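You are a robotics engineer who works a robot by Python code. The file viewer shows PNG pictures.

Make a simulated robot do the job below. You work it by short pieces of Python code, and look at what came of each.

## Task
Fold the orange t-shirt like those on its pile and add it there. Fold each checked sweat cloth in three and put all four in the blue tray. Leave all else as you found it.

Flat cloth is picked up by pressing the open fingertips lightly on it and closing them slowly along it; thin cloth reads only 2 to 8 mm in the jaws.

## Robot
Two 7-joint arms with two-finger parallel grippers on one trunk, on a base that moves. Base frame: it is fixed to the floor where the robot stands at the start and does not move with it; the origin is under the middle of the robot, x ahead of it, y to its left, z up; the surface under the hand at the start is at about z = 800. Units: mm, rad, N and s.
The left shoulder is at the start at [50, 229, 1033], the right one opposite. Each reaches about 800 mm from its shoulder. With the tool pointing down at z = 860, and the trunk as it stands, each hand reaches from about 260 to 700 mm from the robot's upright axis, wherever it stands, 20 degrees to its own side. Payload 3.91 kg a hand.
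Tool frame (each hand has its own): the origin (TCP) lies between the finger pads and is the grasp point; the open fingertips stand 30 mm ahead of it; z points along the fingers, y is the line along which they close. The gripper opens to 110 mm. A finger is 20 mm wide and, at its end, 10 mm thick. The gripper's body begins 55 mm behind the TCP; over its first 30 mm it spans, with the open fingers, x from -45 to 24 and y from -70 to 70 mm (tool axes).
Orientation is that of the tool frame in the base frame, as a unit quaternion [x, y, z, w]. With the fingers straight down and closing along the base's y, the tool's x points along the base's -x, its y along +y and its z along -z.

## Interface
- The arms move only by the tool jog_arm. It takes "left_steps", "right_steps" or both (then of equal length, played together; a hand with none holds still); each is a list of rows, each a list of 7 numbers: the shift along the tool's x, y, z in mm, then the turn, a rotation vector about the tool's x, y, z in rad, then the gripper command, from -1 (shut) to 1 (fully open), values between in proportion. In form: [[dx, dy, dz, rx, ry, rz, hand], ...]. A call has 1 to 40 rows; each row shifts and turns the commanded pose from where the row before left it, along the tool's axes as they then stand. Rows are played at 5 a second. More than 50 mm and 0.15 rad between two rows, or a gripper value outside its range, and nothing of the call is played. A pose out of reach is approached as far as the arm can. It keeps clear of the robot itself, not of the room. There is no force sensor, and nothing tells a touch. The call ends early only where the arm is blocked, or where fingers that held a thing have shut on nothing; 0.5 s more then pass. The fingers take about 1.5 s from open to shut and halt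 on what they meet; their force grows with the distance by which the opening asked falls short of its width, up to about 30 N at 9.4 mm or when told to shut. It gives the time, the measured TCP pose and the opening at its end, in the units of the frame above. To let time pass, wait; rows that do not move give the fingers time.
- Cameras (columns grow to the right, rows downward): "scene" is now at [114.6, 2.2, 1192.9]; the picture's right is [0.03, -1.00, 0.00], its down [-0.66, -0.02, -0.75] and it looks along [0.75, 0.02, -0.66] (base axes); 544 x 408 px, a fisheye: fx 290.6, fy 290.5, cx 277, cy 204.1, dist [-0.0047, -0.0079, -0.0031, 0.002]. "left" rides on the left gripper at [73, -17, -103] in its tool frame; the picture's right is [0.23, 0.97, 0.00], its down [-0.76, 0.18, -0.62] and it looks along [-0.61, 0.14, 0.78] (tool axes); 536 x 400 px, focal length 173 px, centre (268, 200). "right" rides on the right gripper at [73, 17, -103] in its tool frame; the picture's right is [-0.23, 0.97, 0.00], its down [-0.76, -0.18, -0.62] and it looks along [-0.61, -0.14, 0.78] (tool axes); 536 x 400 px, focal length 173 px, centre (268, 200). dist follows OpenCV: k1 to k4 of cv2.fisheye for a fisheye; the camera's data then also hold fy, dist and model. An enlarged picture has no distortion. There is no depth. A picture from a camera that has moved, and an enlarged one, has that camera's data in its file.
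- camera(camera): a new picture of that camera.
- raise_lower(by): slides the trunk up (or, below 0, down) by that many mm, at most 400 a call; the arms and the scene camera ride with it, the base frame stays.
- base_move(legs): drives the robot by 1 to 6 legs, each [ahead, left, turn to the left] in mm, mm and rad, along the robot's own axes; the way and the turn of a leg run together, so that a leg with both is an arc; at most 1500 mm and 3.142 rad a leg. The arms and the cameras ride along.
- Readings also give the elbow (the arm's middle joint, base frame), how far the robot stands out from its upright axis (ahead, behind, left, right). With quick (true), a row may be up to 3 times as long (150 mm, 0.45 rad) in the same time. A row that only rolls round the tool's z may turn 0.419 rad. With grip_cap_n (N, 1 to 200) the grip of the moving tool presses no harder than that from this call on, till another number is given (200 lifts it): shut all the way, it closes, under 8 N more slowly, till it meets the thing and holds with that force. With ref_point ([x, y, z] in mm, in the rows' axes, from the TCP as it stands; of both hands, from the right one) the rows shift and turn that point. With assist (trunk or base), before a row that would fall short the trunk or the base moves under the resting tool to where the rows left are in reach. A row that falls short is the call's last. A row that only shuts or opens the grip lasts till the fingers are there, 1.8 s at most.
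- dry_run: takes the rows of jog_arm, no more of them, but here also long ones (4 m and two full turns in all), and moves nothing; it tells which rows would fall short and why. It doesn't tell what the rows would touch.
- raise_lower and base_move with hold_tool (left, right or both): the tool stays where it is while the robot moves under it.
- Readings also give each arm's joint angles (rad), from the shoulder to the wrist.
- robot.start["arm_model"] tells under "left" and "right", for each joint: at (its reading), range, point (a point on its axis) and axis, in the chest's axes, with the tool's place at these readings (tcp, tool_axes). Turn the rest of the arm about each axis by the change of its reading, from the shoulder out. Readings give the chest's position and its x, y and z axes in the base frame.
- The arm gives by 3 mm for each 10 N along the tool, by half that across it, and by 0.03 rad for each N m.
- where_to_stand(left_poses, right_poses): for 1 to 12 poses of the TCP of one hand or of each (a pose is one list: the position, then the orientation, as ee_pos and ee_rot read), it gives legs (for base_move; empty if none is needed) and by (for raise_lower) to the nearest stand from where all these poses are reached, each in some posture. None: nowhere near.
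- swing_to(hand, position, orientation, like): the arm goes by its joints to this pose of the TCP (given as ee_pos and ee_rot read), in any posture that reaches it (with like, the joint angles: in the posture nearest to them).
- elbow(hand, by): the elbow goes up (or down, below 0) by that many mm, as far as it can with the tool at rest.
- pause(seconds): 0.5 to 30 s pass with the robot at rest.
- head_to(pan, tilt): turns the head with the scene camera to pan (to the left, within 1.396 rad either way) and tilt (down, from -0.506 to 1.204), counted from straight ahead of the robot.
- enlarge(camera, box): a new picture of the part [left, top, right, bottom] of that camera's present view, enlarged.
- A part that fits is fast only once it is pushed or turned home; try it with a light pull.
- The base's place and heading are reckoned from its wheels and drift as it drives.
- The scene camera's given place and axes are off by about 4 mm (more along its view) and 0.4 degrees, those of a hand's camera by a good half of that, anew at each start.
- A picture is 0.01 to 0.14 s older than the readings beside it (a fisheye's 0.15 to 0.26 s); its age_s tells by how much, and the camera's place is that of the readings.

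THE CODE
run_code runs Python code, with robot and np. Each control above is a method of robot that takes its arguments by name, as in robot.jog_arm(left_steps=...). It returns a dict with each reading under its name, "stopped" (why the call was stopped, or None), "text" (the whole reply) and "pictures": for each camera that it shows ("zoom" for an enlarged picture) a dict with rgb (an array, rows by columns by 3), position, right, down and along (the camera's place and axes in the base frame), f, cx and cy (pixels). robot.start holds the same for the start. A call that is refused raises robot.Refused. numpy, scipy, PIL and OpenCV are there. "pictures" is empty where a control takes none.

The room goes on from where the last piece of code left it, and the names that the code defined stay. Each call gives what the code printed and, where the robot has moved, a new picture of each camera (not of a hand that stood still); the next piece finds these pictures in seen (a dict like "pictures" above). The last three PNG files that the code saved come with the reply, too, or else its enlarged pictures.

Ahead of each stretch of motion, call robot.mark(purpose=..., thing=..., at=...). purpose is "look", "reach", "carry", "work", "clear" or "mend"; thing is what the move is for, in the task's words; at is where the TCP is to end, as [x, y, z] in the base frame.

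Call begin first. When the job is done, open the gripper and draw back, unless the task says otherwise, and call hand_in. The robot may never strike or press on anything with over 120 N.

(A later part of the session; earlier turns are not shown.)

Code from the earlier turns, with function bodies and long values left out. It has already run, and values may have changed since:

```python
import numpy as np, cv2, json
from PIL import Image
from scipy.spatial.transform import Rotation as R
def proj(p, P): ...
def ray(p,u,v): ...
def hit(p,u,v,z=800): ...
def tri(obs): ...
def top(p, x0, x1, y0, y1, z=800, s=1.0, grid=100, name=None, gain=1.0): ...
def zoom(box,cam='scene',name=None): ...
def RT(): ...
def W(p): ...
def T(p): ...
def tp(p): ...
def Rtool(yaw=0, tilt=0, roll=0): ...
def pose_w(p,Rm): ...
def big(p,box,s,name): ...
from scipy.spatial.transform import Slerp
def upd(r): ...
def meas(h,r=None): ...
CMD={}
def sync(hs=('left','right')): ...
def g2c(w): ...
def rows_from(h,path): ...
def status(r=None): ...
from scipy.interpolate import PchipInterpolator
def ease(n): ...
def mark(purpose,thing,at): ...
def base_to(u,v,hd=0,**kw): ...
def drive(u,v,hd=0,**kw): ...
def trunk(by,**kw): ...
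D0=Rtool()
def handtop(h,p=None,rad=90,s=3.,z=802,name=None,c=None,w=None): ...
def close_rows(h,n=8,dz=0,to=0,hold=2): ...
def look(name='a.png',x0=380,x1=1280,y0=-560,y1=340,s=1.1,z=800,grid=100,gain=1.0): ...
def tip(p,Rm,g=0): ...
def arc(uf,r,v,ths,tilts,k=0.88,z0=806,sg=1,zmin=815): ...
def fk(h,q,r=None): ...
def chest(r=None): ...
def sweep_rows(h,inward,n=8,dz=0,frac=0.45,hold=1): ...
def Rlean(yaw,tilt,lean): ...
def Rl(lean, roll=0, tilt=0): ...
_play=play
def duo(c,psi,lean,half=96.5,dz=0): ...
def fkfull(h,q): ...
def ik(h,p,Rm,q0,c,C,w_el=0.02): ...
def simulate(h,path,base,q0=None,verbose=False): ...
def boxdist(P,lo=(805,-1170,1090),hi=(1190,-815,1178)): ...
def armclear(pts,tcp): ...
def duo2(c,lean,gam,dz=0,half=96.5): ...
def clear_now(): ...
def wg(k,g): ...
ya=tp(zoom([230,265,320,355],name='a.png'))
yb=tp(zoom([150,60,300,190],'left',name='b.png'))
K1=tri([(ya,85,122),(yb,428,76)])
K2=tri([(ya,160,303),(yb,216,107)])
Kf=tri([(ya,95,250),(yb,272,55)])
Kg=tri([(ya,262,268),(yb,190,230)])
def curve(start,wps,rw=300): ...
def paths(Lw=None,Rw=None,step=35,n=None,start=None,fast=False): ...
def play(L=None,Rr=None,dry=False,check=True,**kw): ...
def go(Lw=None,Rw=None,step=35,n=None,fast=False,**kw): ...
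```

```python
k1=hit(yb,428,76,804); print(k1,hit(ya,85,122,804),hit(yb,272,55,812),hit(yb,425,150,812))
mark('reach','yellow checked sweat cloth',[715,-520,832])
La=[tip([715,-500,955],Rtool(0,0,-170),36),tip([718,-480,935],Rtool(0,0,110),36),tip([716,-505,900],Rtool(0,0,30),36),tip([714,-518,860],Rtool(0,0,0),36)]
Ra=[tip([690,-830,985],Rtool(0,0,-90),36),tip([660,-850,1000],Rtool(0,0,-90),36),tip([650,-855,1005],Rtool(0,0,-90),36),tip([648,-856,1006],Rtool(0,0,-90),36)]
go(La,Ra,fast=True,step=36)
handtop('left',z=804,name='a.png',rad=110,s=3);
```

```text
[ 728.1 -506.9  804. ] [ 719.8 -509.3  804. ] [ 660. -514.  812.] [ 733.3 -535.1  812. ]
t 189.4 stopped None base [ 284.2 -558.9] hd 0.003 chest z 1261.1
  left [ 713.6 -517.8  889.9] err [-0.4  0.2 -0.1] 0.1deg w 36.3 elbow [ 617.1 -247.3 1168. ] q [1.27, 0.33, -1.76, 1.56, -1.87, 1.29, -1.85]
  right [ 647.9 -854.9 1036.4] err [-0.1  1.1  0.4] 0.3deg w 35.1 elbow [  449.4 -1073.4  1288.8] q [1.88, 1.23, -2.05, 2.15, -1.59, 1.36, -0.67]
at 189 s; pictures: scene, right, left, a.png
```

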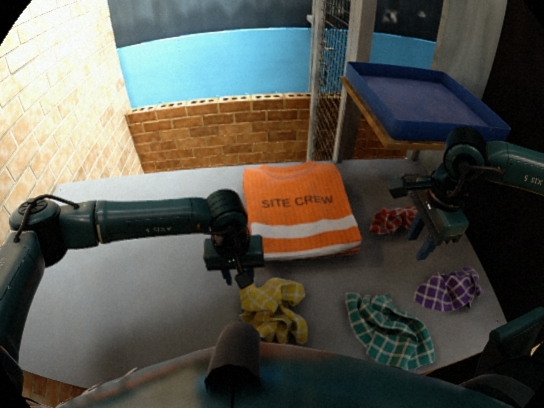

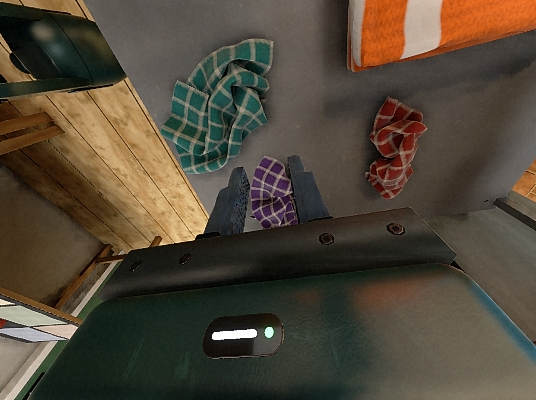

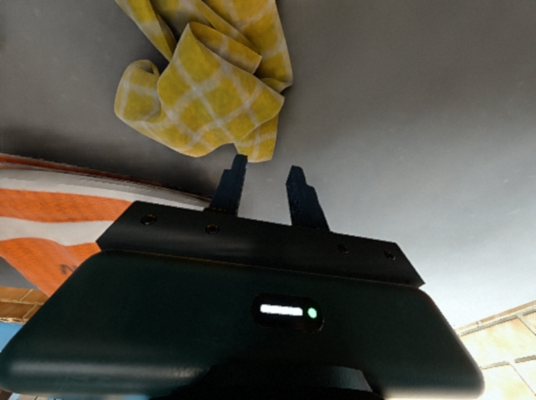

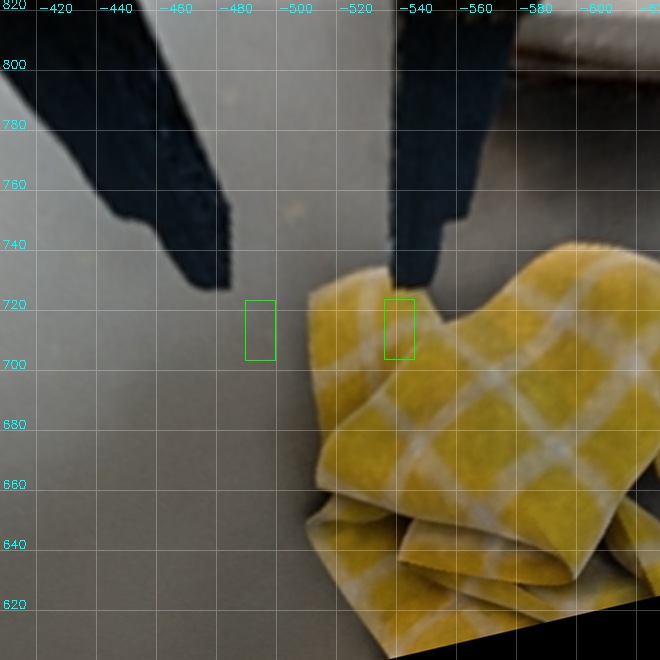

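```python
go([tip([717,-521,825],D0,32),tip([717,-521,799.5],D0,32)],None,n=6)
a=zoom([190,100,350,220],'left')
play(sweep_rows('left',(0,-1),n=7),None)
b=zoom([190,100,350,220],'left')
mark('carry','yellow checked sweat cloth',[680,-440,1260])
go([(CMD['left'][0]+[0,3,35],D0,0)],None,n=3)
c=zoom([190,100,350,220],'left')
Image.fromarray(np.hstack([a['rgb'],b['rgb'],c['rgb']])).resize((1206,300)).save('a.png')
```

```text
t 190.8 stopped None base [ 284.2 -558.9] hd 0.003 chest z 1261.2
  left [ 716.9 -521.5  831.7] err [-0.1 -0.5  2.2] 0.2deg w 31.8 elbow [ 610.5 -265.4 1137.9] q [1.17, 0.27, -1.8, 1.4, -1.92, 1.2, -1.9]
  right [ 647.6 -855.  1036.5] err [-0.4  1.   0.5] 0.3deg w 35.1 elbow [  450.3 -1073.6  1289.2] q [1.88, 1.23, -2.05, 2.15, -1.59, 1.36, -0.67]
t 192.6 stopped None base [ 284.2 -558.9] hd 0.003 chest z 1261.1
  left [ 717.2 -535.   832.2] err [0.2 0.4 2.7] 0.3deg w 0.0 elbow [ 612.3 -277.  1137. ] q [1.17, 0.23, -1.79, 1.37, -1.92, 1.2, -1.89]
  right [ 647.5 -855.  1036.3] err [-0.5  1.   0.3] 0.3deg w 35.1 elbow [  449.5 -1073.6  1289. ] q [1.88, 1.23, -2.05, 2.16, -1.59, 1.36, -0.67]
t 193.6 stopped None base [ 284.2 -558.9] hd 0.003 chest z 1261.1
  left [ 716.7 -532.3  865.4] err [-0.3  0.1  0.9] 0.4deg w 0.0 elbow [ 616.9 -264.6 1154. ] q [1.22, 0.27, -1.77, 1.47, -1.89, 1.25, -1.86]
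  right [ 647.6 -855.1 1036.3] err [-0.4  0.9  0.3] 0.3deg w 35.1 elbow [  449.5 -1073.6  1289. ] q [1.88, 1.23, -2.05, 2.16, -1.59, 1.36, -0.67]
at 194 s; pictures: scene, left, a.png
```

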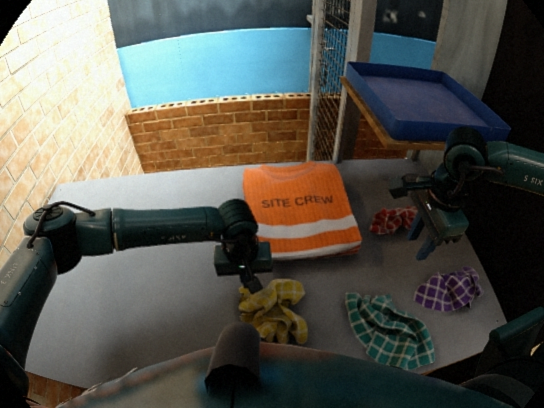

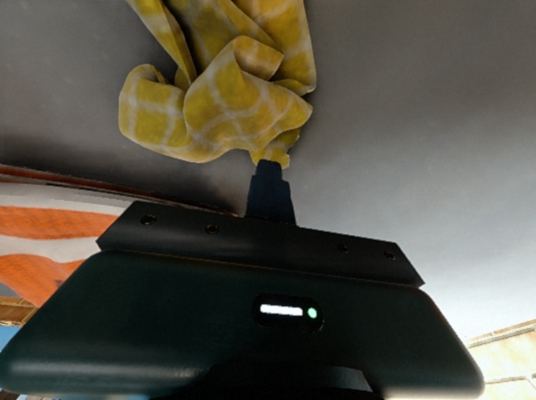

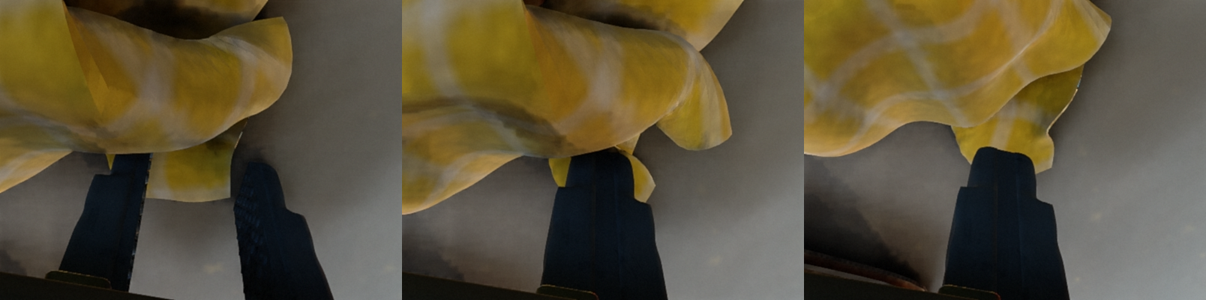

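```python
c=tp(zoom([100,0,380,210],'left',name='a.png'))
ya=tp(zoom([230,265,320,355],name='b.png'))
handtop('left',z=804,name='c.png',rad=110,s=3,c=[680,-560,800]);
```

```text
at 194 s; pictures: a.png, b.png, c.png
```

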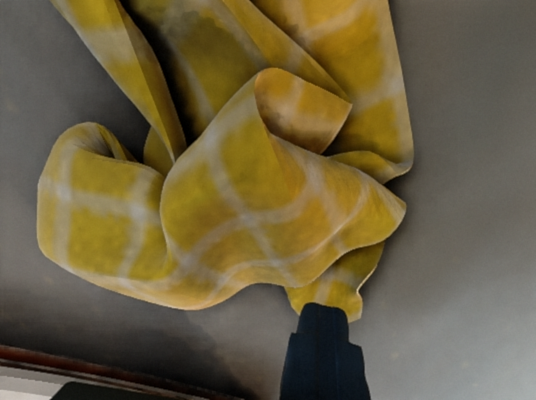

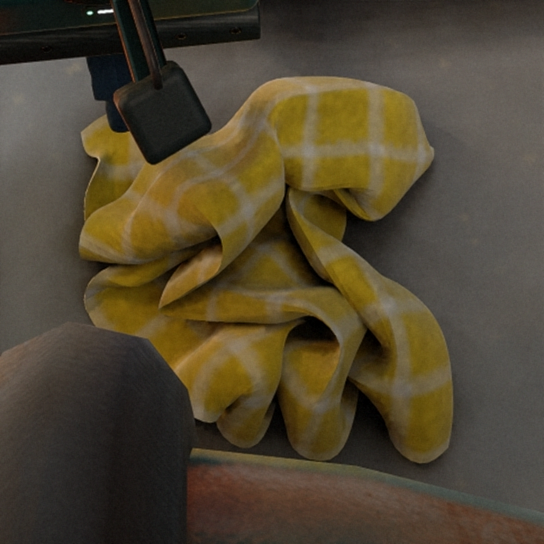

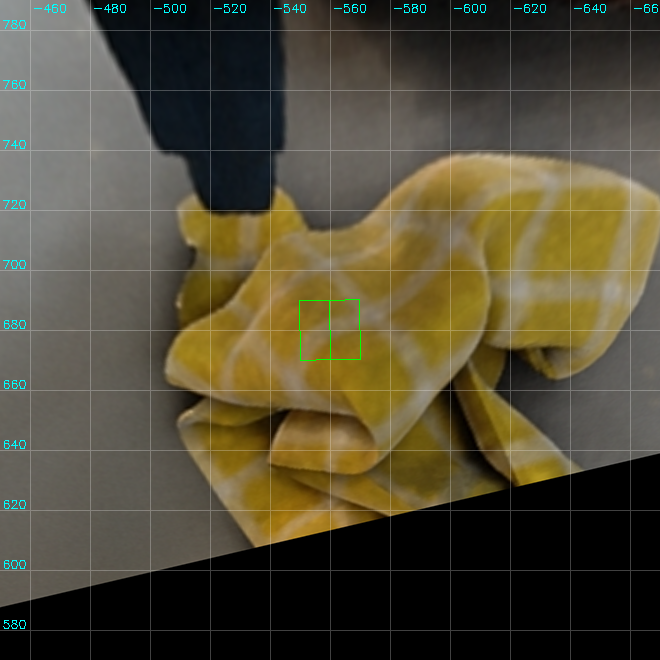

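```python
mark('mend','yellow checked sweat cloth',[718,-529,830])
Rk=Rlean(14,0,-1.5)
print('outer(+y) finger dz',Rk[2,1]*19)
go([tip([719,-529,818],Rk,28),tip([718,-529,798.5],Rk,28)],None,n=7)
a=zoom([210,110,330,200],'left')
play(sweep_rows('left',(0,0),n=7),None)
b=zoom([210,110,330,200],'left')
Image.fromarray(np.hstack([a['rgb'],b['rgb']])).save('a.png')
```

```text
outer(+y) finger dz -0.4973620178495899
t 195.4 stopped None base [ 284.1 -558.9] hd 0.003 chest z 1261.1
  left [ 717.6 -528.6  831.6] err [-0.2 -0.3  3.1] 0.3deg w 27.1 elbow [ 608.2 -267.  1132.8] q [1.15, 0.26, -1.77, 1.39, -1.94, 1.19, -1.66]
  right [ 647.  -855.  1036.5] err [-1.   1.   0.5] 0.3deg w 35.1 elbow [  449.5 -1073.6  1289. ] q [1.88, 1.23, -2.05, 2.16, -1.59, 1.36, -0.67]
t 198.7 stopped None base [ 284.2 -558.9] hd 0.003 chest z 1260.9
  left [ 717.9 -529.   831.5] err [ 0.1 -0.8  3. ] 0.5deg w 1.8 elbow [ 608.4 -266.2 1132.9] q [1.15, 0.27, -1.77, 1.4, -1.94, 1.18, -1.66]
  right [ 647.4 -855.1 1036.3] err [-0.6  0.9  0.3] 0.3deg w 35.1 elbow [  449.5 -1073.6  1289. ] q [1.88, 1.23, -2.05, 2.16, -1.59, 1.36, -0.67]
at 199 s; pictures: scene, left, a.png
```

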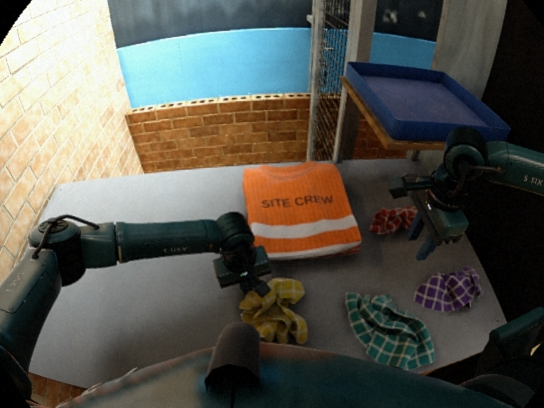

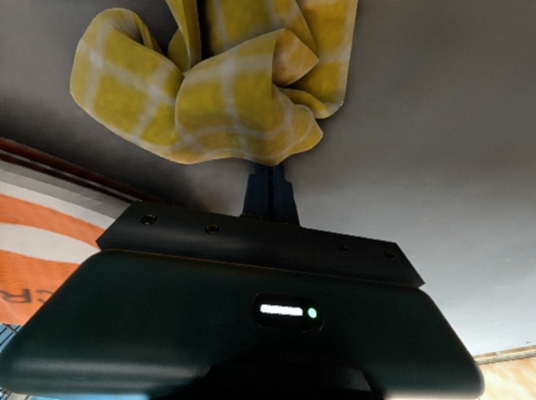

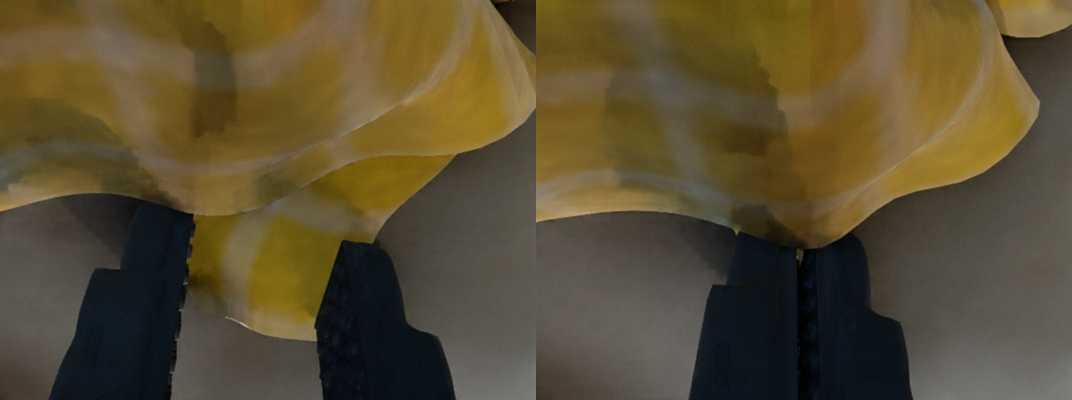

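```python
mark('carry','yellow checked sweat cloth',[640,-220,1270])
go([tip([722,-505,880],Rtool(14,0)),tip([720,-490,1050],Rtool(14,10)),tip([730,-470,1250],Rtool(10,30))],None,step=32)
drive(190,-330,0)
upd(robot.head_to(pan=0.1,tilt=0.72))
s=tp(robot.camera(camera='scene')['pictures']['scene'])
p,Rm=meas('left'); t_=p+30*Rm[:,2]
uv=proj(s,np.array([t_,t_-[0,0,430]])); print(uv)
ha=tp(zoom([uv[0,0]-80,uv[0,1]-10,uv[0,0]+80,uv[1,1]+10],name='a.png'))
```

```text
t 202.1 stopped None base [ 284.2 -558.9] hd 0.003 chest z 1258.9
  left [ 715.1 -473.  1276.8] err [-0.2 -0.4  0.8] 0.4deg w 1.6 elbow [ 584.  -197.2 1385. ] q [2.03, 0.5, -1.45, 1.94, -1.59, 1.76, -1.56]
  right [ 647.7 -854.9 1036.2] err [-0.3  1.1  0.2] 0.3deg w 35.1 elbow [  449.4 -1073.5  1287. ] q [1.89, 1.23, -2.05, 2.16, -1.58, 1.36, -0.67]
t 205.0 stopped None base [ 184.4 -323.2] hd 0.000 chest z 1258.9
  left [ 618.6 -241.8 1276.5] err [0. 0. 0.] 0.0deg w 1.6 elbow [ 488.7   35.4 1385. ] q [2.03, 0.5, -1.45, 1.94, -1.59, 1.76, -1.56]
  right [ 550.2 -623.3 1035.9] err [0. 0. 0.] 0.0deg w 35.1 elbow [ 350.9 -841.5 1286.9] q [1.89, 1.23, -2.05, 2.16, -1.58, 1.36, -0.67]
[[242.  128.5]
 [257.5 300.7]]
at 207 s; pictures: scene, right, left, a.png
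```

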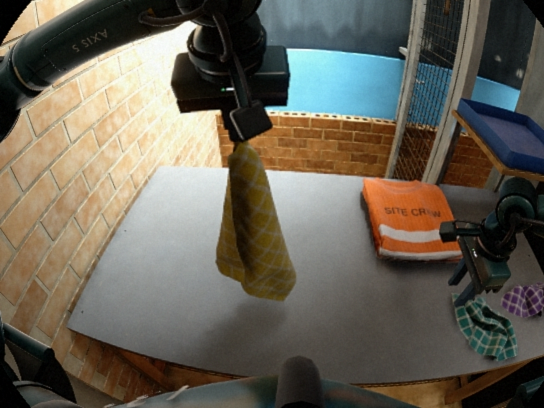

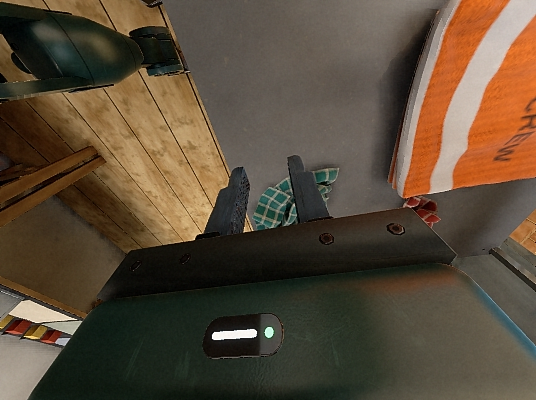

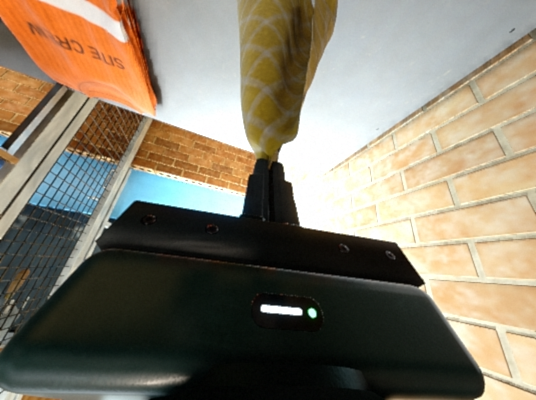

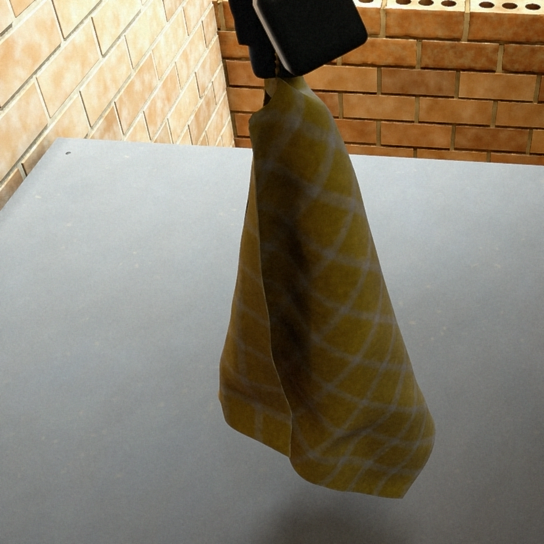

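```python
print('tip',t_)
def atu(p,a,b,u):
    d=ray(p,a,b); return p['position']+d*(u-p['position'][0])/d[0]
for n_,uv in dict(B=(290,457),C=(403,498),D=(219,395),D2=(225,420),E=(436,428)).items():
    print(n_,[atu(ha,*uv,uu) for uu in (590,620,650,680)])
hl=tp(zoom([200,0,380,180],'left',name='a.png'))
hb=tp(zoom([205,225,305,310],name='b.png'))
```

```text
tip [ 633.  -238.5 1250.4]
B [array([ 590. , -225.3,  951.4]), array([ 620. , -215.8,  903.1]), array([ 650. , -206.4,  854.8]), array([ 680. , -197. ,  806.5])]
C [array([ 590. , -307.1,  909.3]), array([ 620. , -306.1,  856.7]), array([ 650. , -305.1,  804. ]), array([ 680. , -304.1,  751.4])]
D [array([ 590. , -183.1, 1018. ]), array([ 620. , -169.3,  976.6]), array([ 650. , -155.5,  935.2]), array([ 680. , -141.7,  893.7])]
D2 [array([ 590. , -183.3,  990.2]), array([ 620. , -169.5,  945.9]), array([ 650. , -155.8,  901.6]), array([ 680. , -142. ,  857.3])]
E [array([ 590. , -326.8, 1001. ]), array([ 620. , -327.9,  957.9]), array([ 650. , -329. ,  914.7]), array([ 680. , -330. ,  871.5])]
at 209 s; pictures: a.png, b.png
```

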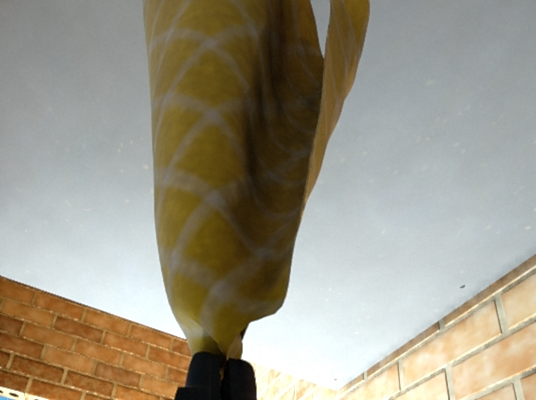

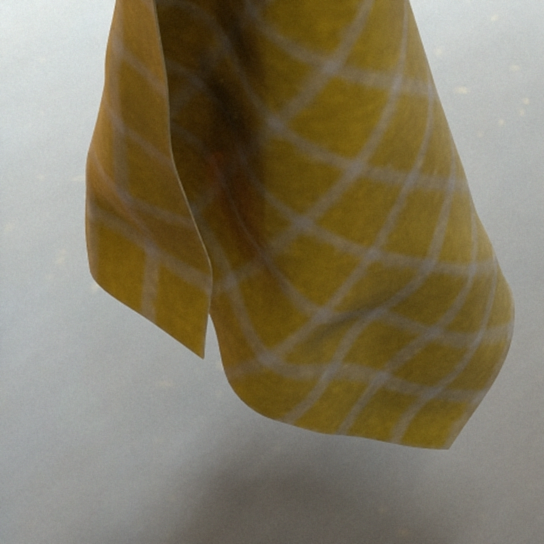

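```python
def Rside(yaw,lean,roll=-90): return R.from_euler('z',yaw,degrees=True).as_matrix()@Rl(lean,roll)
mark('reach','yellow checked sweat cloth',[580,-250,960])
go(None,[tip([535,-520,990],Rside(-12,40),30),tip([520,-385,975],Rside(-25,75),30)],step=34,fast=True)
hb=tp(zoom([205,215,305,315],name='b.png'))
hr=tp(zoom([150,10,390,230],'right',name='a.png'))
```

```text
t 211.8 stopped None base [ 184.3 -322.9] hd 0.000 chest z 1258.7
  left [ 618.7 -241.  1276.3] err [ 0.1  0.8 -0.2] 0.0deg w 1.6 elbow [ 487.8   35.5 1385. ] q [2.03, 0.5, -1.45, 1.94, -1.59, 1.76, -1.56]
  right [ 507.9 -410.8  983.5] err [0.2 0.5 0.7] 0.2deg w 31.0 elbow [ 291.4 -827.7 1123.9] q [0.34, 1.14, -1.16, 2.25, -0.95, 0.02, -1.46]
at 212 s; pictures: scene, right, b.png, a.png
```

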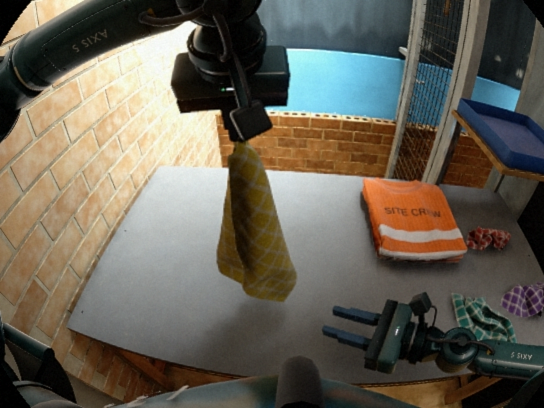

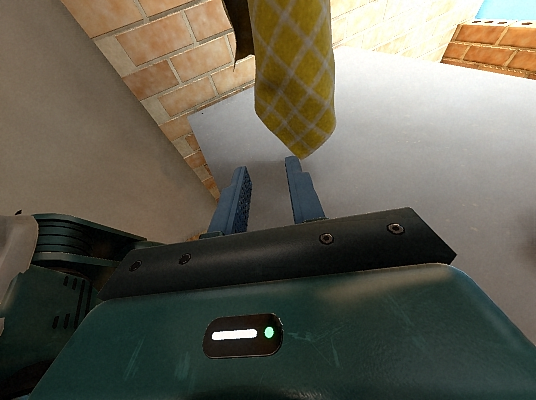

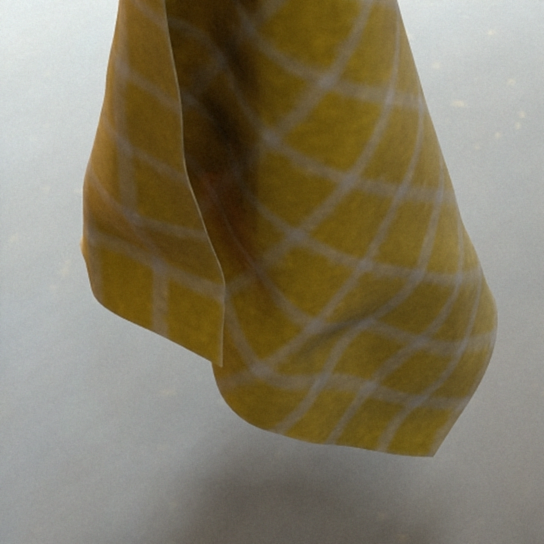

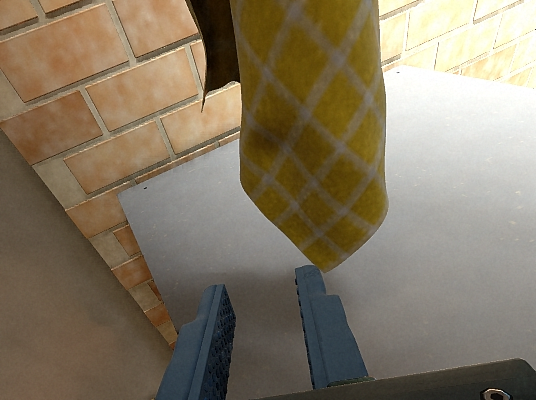

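```python
B,e=tri([(hb,222,367),(hr,202,112)]); print('B',B,e,np.linalg.norm(B-t_))
C,e=tri([(hb,433,457),(hr,325,272)]); print('C',C,e,np.linalg.norm(C-t_))
hr2=tp(zoom([205,0,295,90],'right',name='a.png'))
print(tri([(hb,187,175),(hr,187,2)]))
print(tri([(hb,100,305),(hr,240,80)]))
```

```text
B [ 555.2 -237.7 1011.4] [2.3715675628773125, 2.371567562877194] 251.3606053201958
C [ 600.6 -303.9  885.3] [1.4942000337104366, 1.4942000337104038] 372.4202511757731
(array([ 578.2, -224.2, 1064.4]), [6.0948101424079155, 6.094810142407887])
(array([ 594.6, -191.6, 1002.5]), [14.526966398804012, 14.526966398803875])
at 212 s; pictures: a.png
```

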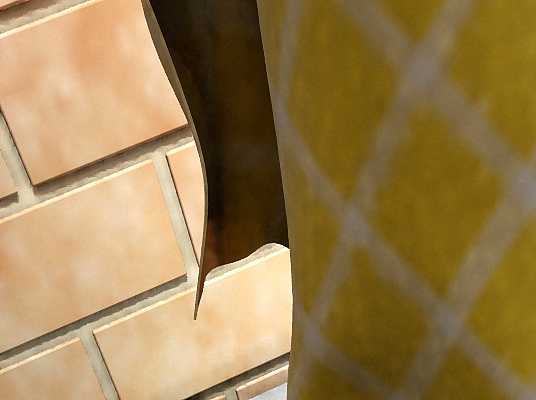

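```python
def onplane(p,a,b,P0,nrm):
    d=ray(p,a,b); return p['position']+d*((P0-p['position'])@nrm)/(d@nrm)
dd=np.array([np.sin(np.radians(21)),np.cos(np.radians(21)),0]); nn=np.array([dd[1],-dd[0],0])
print(onplane(hb,160,335,B,nn),onplane(hb,222,280,B,nn))
Rg=Rside(-21,84)
tg=B+22*dd+[0,0,12]
go(None,[tip(tg-75*dd+[0,0,4],Rg,32),tip(tg,Rg,32)],step=22)
hb=tp(zoom([205,215,305,315],name='b.png'))
hr=tp(zoom([190,90,350,210],'right',name='a.png'))
```

```text
[ 564.  -214.8 1008.5] [ 554.  -240.9 1056. ]
t 214.4 stopped None base [ 184.3 -322.9] hd 0.000 chest z 1258.7
  left [ 618.3 -241.2 1276.6] err [-0.3  0.6  0.1] 0.0deg w 1.6 elbow [ 487.8   35.5 1385. ] q [2.03, 0.5, -1.45, 1.94, -1.59, 1.76, -1.56]
  right [ 552.4 -244.1 1026.5] err [-0.1  0.9 -0.1] 0.2deg w 31.0 elbow [ 445.  -713.9 1095. ] q [0.91, 0.61, -1.62, 2.04, -0.7, -0.29, -1.52]
at 215 s; pictures: scene, right, b.png, a.png
```

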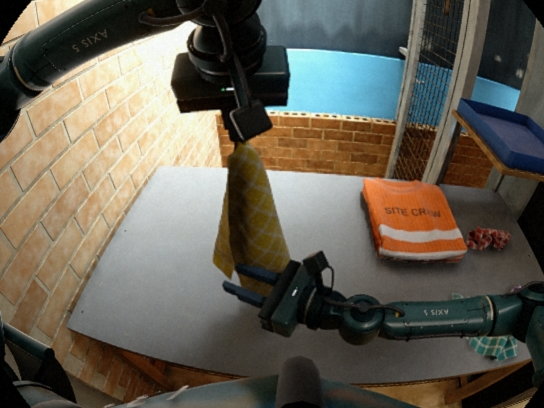

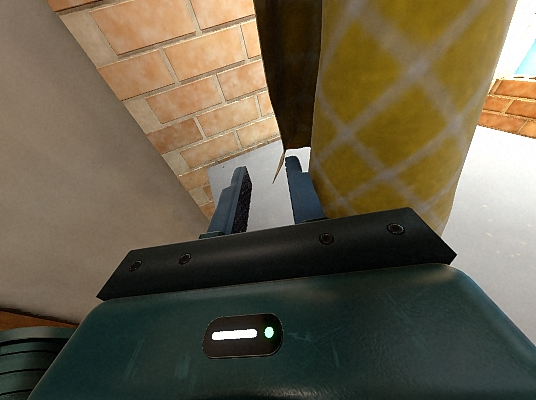

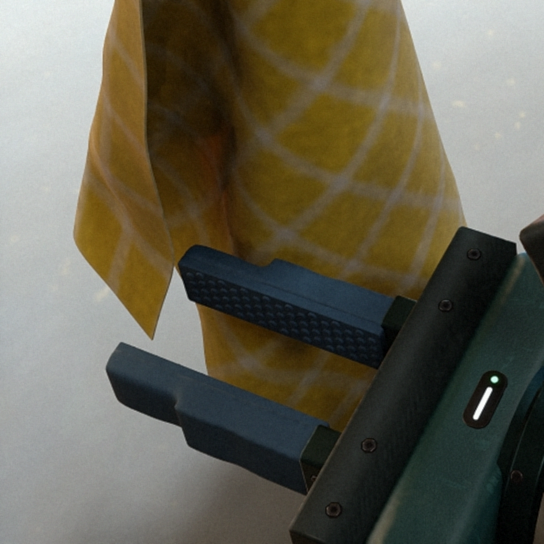

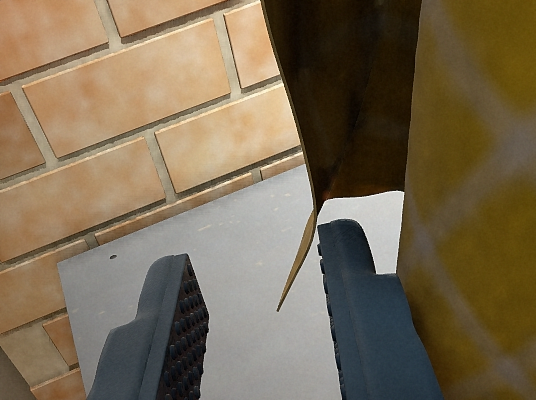

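```python
def intool(h,P):
    p,Rm=meas(h); return Rm.T@(np.asarray(P)-p)
B,e=tri([(hb,152,339),(hr,278,311)]); print('B',B,e,intool('right',B))
X,e=tri([(hb,175,262),(hr,316,215)]); print('edge',X,e,intool('right',X))
X,e=tri([(hb,121,343),(hr,187,255)]); print('near fingertip top inner corner',X,e,intool('right',X))
X,e=tri([(hb,179,263),(hr,318,224)]); print('far fingertip top inner corner',X,e,intool('right',X))
```

```text
B [ 565.  -211.5 1005.9] [0.8277206452850565, 0.8277206452848622] [-16.7  -0.   36.9]
edge [ 577.3 -219.6 1034.5] [2.3459167053166237, 2.3459167053164984] [11.3 14.5 30.8]
near fingertip top inner corner [ 546.  -209.  1032.7] [1.294059546967833, 1.294059546967906] [  9.4 -18.5  29.7]
far fingertip top inner corner [ 577.5 -220.7 1033. ] [1.764891209174968, 1.7648912091747393] [ 9.7 15.  30. ]
at 215 s; pictures: none, as the robot has not moved
```

```python
p,Rm=meas('right'); tg=p+30*Rm[:,2]+4*Rm[:,1]+[0,0,-2]
go(None,[tip(tg,Rside(-24,84),40),tip(tg+10*dd,Rside(-36,84),40)],n=6)
hb=tp(zoom([205,235,285,315],name='b.png'))
hr=tp(zoom([190,90,350,210],'right',name='a.png'))
```

```text
t 217.0 stopped None base [ 184.3 -322.9] hd 0.000 chest z 1258.7
  left [ 618.4 -241.1 1276.5] err [-0.3  0.7  0. ] 0.0deg w 1.6 elbow [ 487.8   35.5 1385. ] q [2.03, 0.5, -1.45, 1.94, -1.59, 1.76, -1.56]
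  right [ 553.2 -232.4 1024.3] err [ 0.3  0.1 -0.2] 0.3deg w 40.0 elbow [ 447.3 -684.9 1073. ] q [0.86, 0.5, -1.66, 2.09, -0.65, -0.69, -1.63]
at 218 s; pictures: scene, right, b.png, a.png
```

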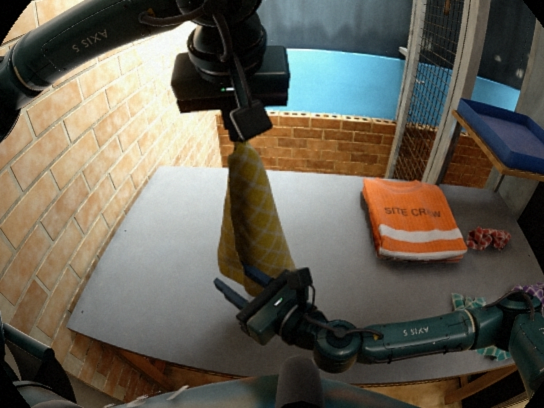

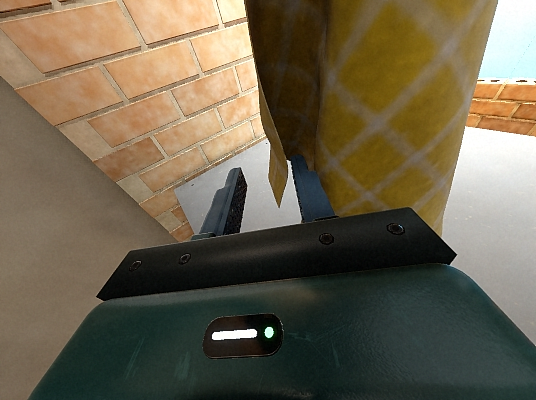

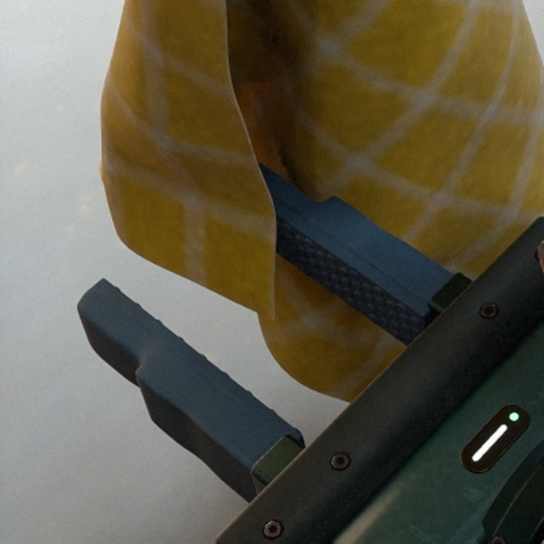

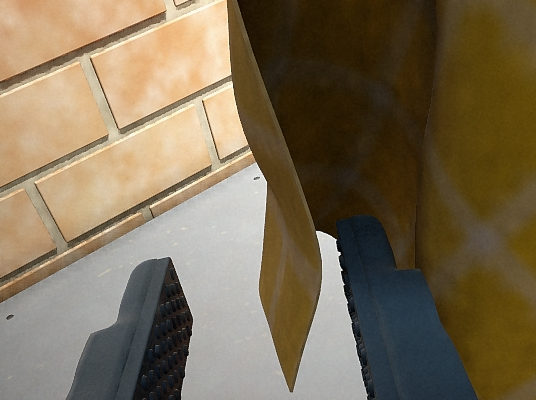

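```python
p,Rm,g=CMD['right']; play(None,[(p+2*Rm[:,1],Rm,20),(p+3*Rm[:,1],Rm,0),(p+3*Rm[:,1],Rm,0),(p+3*Rm[:,1],Rm,0)])
mark('work','yellow checked sweat cloth',[690,-440,1170])
RLo=Rtool(0,10,90); RRo=Rtool(0,10,-90)
La=[tip([650,-225,1235],Rtool(25,24)),tip([675,-212,1195],Rtool(0,15,55)),tip([690,-208,1160],Rtool(0,12,80)),tip([690,-208,1150],RLo)]
Ra=[tip([560,-280,1035],Rside(-30,72)),tip([595,-375,1068],Rside(-18,45)),tip([665,-428,1125],Rside(-5,15)),tip([690,-438,1150],RRo)]
L,Rr=paths(La,Ra,step=26)
tp_=lambda k:k[0]+30*k[1][:,2]
print([int(np.linalg.norm(tp_(l)-tp_(r))) for l,r in zip(L,Rr)])
play(L,Rr)
hb=tp(zoom([180,120,400,340],name='b.png'))
```

```text
t 220.2 stopped None base [ 184.3 -322.9] hd 0.000 chest z 1258.7
  left [ 618.4 -241.  1276.5] err [-0.3  0.8  0. ] 0.0deg w 1.6 elbow [ 487.8   35.5 1385. ] q [2.03, 0.5, -1.45, 1.94, -1.59, 1.76, -1.56]
  right [ 555.7 -233.4 1024.3] err [ 0.3  0.8 -0.2] 0.4deg w 1.8 elbow [ 447.1 -686.1 1074.2] q [0.86, 0.5, -1.66, 2.08, -0.65, -0.68, -1.62]
[234, 231, 228, 226, 225, 224, 223, 223, 222, 222, 221, 220, 220, 221, 222, 224, 224, 226, 227, 228, 229]
Traceback (most recent call last):
  File "code85", line 10, in <module>
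    play(L,Rr)
    ~~~~^^^^^^
  File "code73", line 39, in play
    if 'every row is in reach' not in t: raise RuntimeError('dry run: '+t)
                                         ^^^^^^^^^^^^^^^^^^^^^^^^^^^^^^^^^
RuntimeError: dry run: right hand would fall short: row 10, 11, 12, 13, 14, 15, 16 (row 10: joint 3 at its end (1 is at the shoulder); short by 5.0 mm and 0.017 rad; another posture of the arm reaches the last pose; with assist the robot looks for a place from which the rows are in reach)
at 220 s; pictures: scene, right
```

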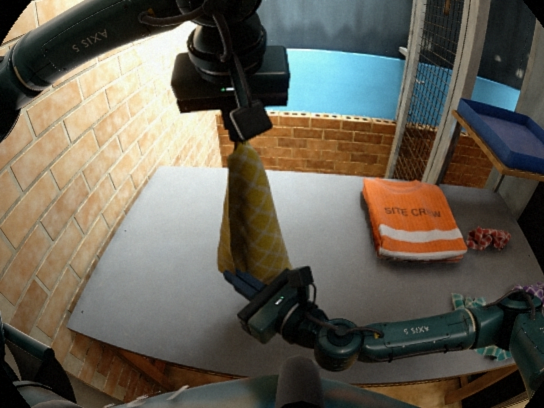

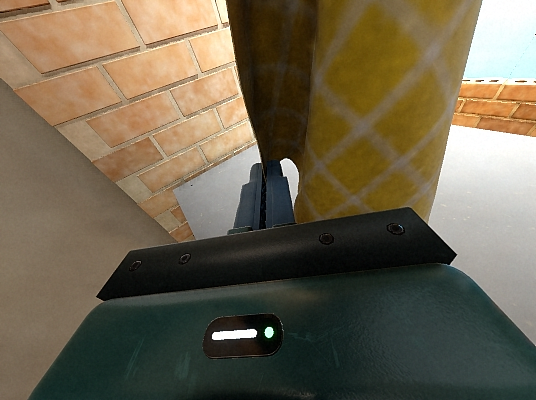

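```python
def okpath(L,Rr):
    a={}; n=max(len(L or []),len(Rr or [])); k=max(1,int(np.ceil(n/40)))
    for h,P_ in (('left',L),('right',Rr)):
        if P_:
            P_=P_+[P_[-1]]*(n-len(P_)); a[h+'_steps']=rows_from(h,P_[::-1][::k][::-1])
    t=robot.dry_run(**a)['text']; return 'every row is in reach' in t,t
for y1,l1,y2,l2 in [(-22,78,-15,55),(-20,70,-12,45),(-15,75,-5,50),(-10,80,0,55),(-25,84,-22,65),(-15,84,-15,65)]:
    Ra=[tip([560,-280,1035],Rside(y1,l1)),tip([595,-375,1068],Rside(y2,l2)),tip([665,-428,1125],Rside(-5,20)),tip([690,-438,1150],RRo)]
    L,Rr=paths(La,Ra,step=26); ok,t=okpath(L,Rr); print(y1,l1,y2,l2,ok,t[:90])
```

```text
-22 78 -15 55 True every row is in reach
-20 70 -12 45 True every row is in reach
-15 75 -5 50 True every row is in reach
-10 80 0 55 True every row is in reach
-25 84 -22 65 True every row is in reach
-15 84 -15 65 True every row is in reach
at 221 s; pictures: scene
```

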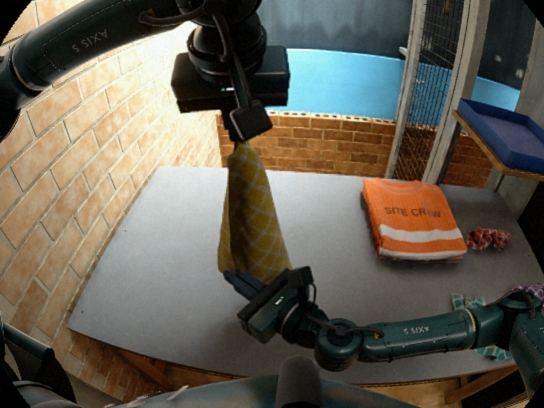

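```python
Ra=[tip([560,-280,1035],Rside(-20,78)),tip([595,-375,1068],Rside(-12,53)),tip([665,-428,1125],Rside(-5,20)),tip([690,-438,1150],RRo)]
go(La,Ra,step=26)
hb=tp(zoom([180,120,400,340],name='b.png'))
```

```text
t 225.5 stopped None base [ 184.3 -322.9] hd 0.000 chest z 1259.5
  left [ 684.5 -207.6 1179.3] err [-0.3  0.4 -0.2] 0.2deg w 1.8 elbow [ 499.9   51.5 1332. ] q [1.84, 0.56, -1.59, 1.66, -1.49, 1.59, -0.47]
  right [ 684.  -437.2 1179.7] err [-0.7  0.8  0.2] 0.4deg w 1.8 elbow [ 451.2 -639.8 1465. ] q [2.38, 0.32, -2.35, 1.64, -0.93, 1.08, -0.66]
at 226 s; pictures: scene, right, left, b.png
```

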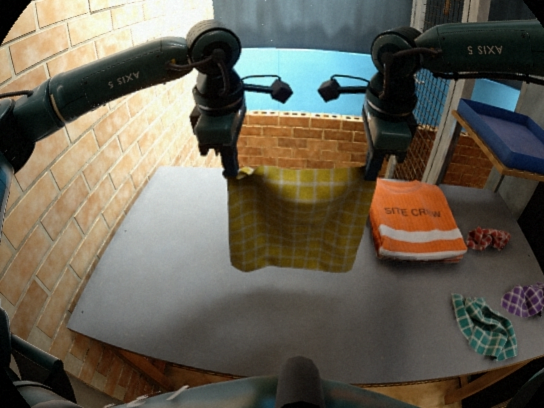

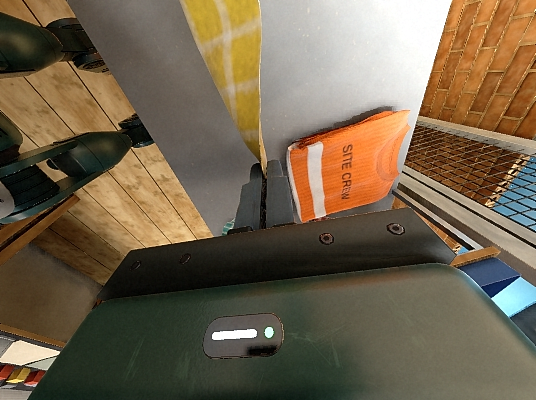

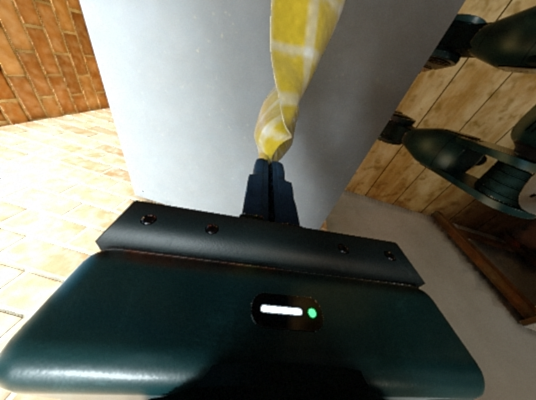

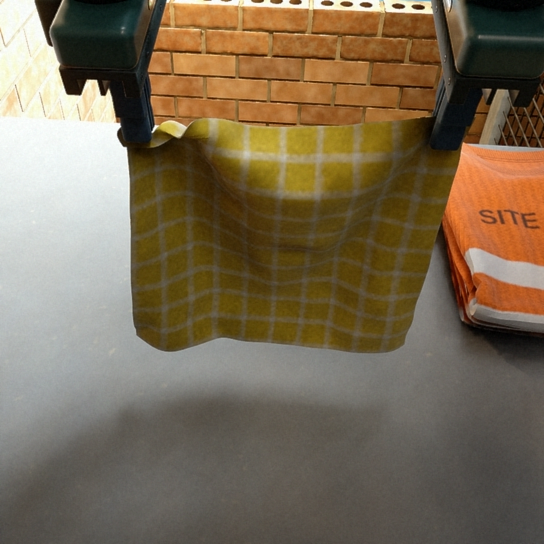

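```python
for uv in [(135,333),(170,351),(280,345),(385,352),(405,345)]: print([atu(hb,*uv,uu) for uu in (675,690,705)])
def both(u,z,tilt,vl,vr,g=0):
    return tip([u,vl,z],Rtool(0,tilt,90),g),tip([u,vr,z],Rtool(0,tilt,-90),g)
def go2(keys,vl,vr,**kw):
    ks=[both(k[0],k[1],k[2],vl,vr,k[3] if len(k)>3 else 0) for k in keys]
    return go([k[0] for k in ks],[k[1] for k in ks],**kw)
VL,VR=-201,-443
go2([(800,1158,18)],VL,VR,step=25,quiet=True)
trunk(-80)
hb=tp(zoom([200,120,380,300],name='b.png'))
```

```text
[array([ 675. , -177.4,  901. ]), array([ 690. , -171.9,  880.3]), array([ 705. , -166.3,  859.6])]
[array([ 675. , -211.4,  875. ]), array([ 690. , -207.2,  853.2]), array([ 705. , -203. ,  831.5])]
[array([ 675. , -324.1,  900.6]), array([ 690. , -324.4,  879.8]), array([ 705. , -324.7,  859.1])]
[array([ 675. , -426.9,  903. ]), array([ 690. , -431.3,  882.3]), array([ 705. , -435.7,  861.7])]
[array([ 675. , -443.8,  916.7]), array([ 690. , -448.8,  896.6]), array([ 705. , -453.9,  876.5])]
t 229.5 stopped None base [ 184.3 -322.9] hd 0.000 chest z 1179.2
  left [ 790.2 -200.1 1107.1] err [0. 0. 0.] 0.0deg w 1.6 elbow [ 519.7   10.3 1250.9] q [1.82, 0.41, -1.63, 1.25, -1.59, 1.47, -0.73]
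  right [ 789.7 -442.3 1107.6] err [0. 0. 0.] 0.0deg w 1.8 elbow [ 495.3 -623.2 1334.9] q [2.15, 0.27, -2.22, 1.24, -1.1, 1.14, -0.79]
at 230 s; pictures: scene, right, left, b.png
```

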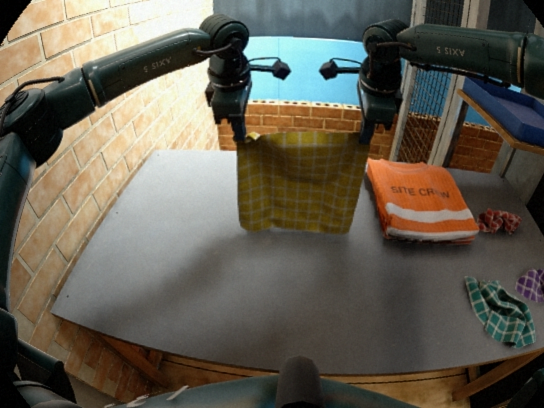

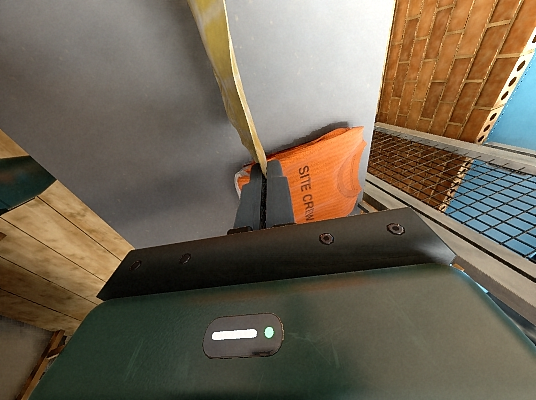

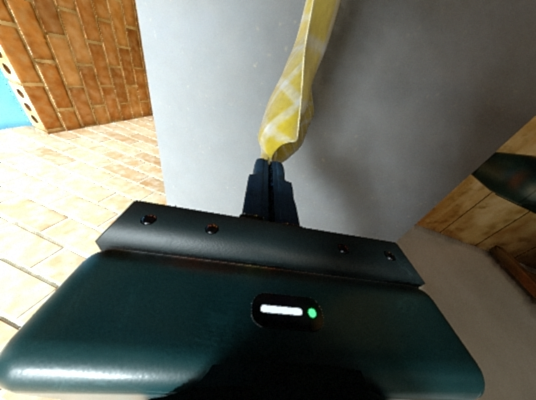

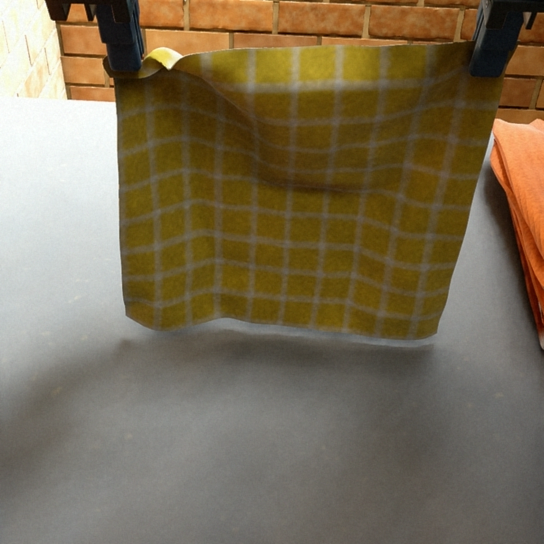

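```python
go2([(778,1056,16),(700,978,16),(618,895,12)],VL,VR,step=20)
def lookc(name='a.png',x0=480,x1=880,y0=-530,y1=-110,s=2.2,z=802,**kw): return look(name,x0=x0,x1=x1,y0=y0,y1=y1,s=s,z=z,grid=50,**kw)
zz=lookc()
```

```text
t 233.3 stopped None base [ 184.3 -322.9] hd 0.000 chest z 1179.0
  left [ 611.7 -200.9  923.5] err [-0.1  0.1 -0.8] 0.3deg w 1.6 elbow [ 492.4   80.4 1176. ] q [1.58, 0.67, -1.81, 2.02, -1.88, 1.32, -0.16]
  right [ 611.6 -442.7  924. ] err [-0.2  0.3 -0.3] 0.2deg w 1.8 elbow [ 500.6 -689.1 1267. ] q [1.93, 0.5, -2.23, 2.01, -1.7, 0.98, -0.07]
at 234 s; pictures: scene, right, left, a.png
```

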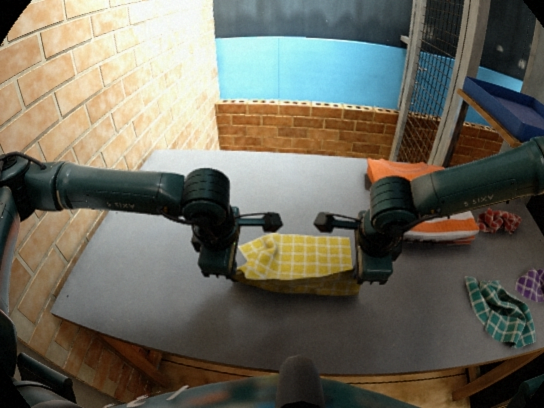

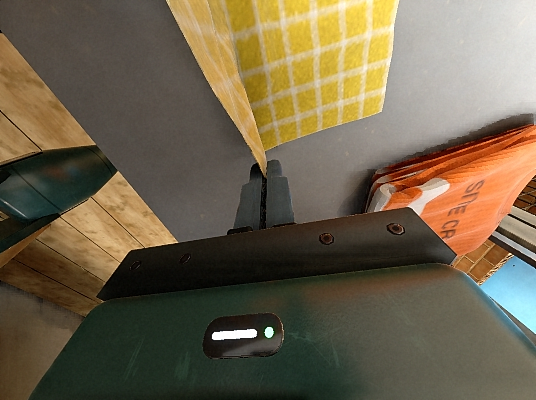

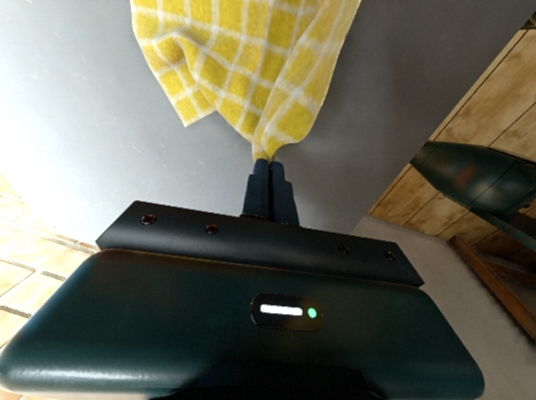

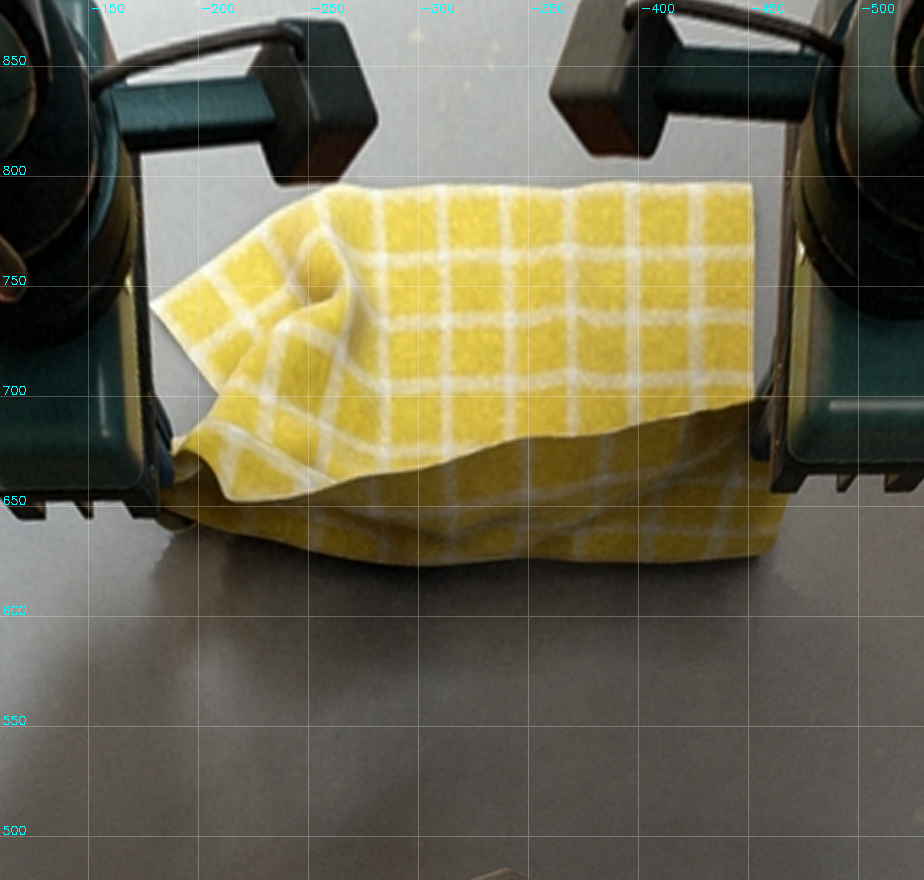

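```python
mark('mend','yellow checked sweat cloth',[930,-320,1120])
go2([(700,985,16),(800,1085,24),(935,1105,40)],VL,VR,step=28)
upd(robot.pause(seconds=0.8))
hb=tp(zoom([220,110,380,260],name='b.png'))
```

```text
t 237.1 stopped None base [ 184.3 -322.9] hd 0.000 chest z 1178.0
  left [ 915.6 -201.  1126.4] err [-0.1 -0.  -1.6] 0.5deg w 1.6 elbow [ 538.   -47.4 1235.9] q [1.76, 0.22, -1.64, 0.83, -1.85, 1.11, -0.88]
  right [ 916.2 -443.1 1127.2] err [ 0.5 -0.1 -0.8] 0.2deg w 1.8 elbow [ 530.9 -586.9 1269. ] q [1.9, 0.16, -1.99, 0.8, -1.51, 0.98, -0.88]
at 238 s; pictures: scene, right, left, b.png
```

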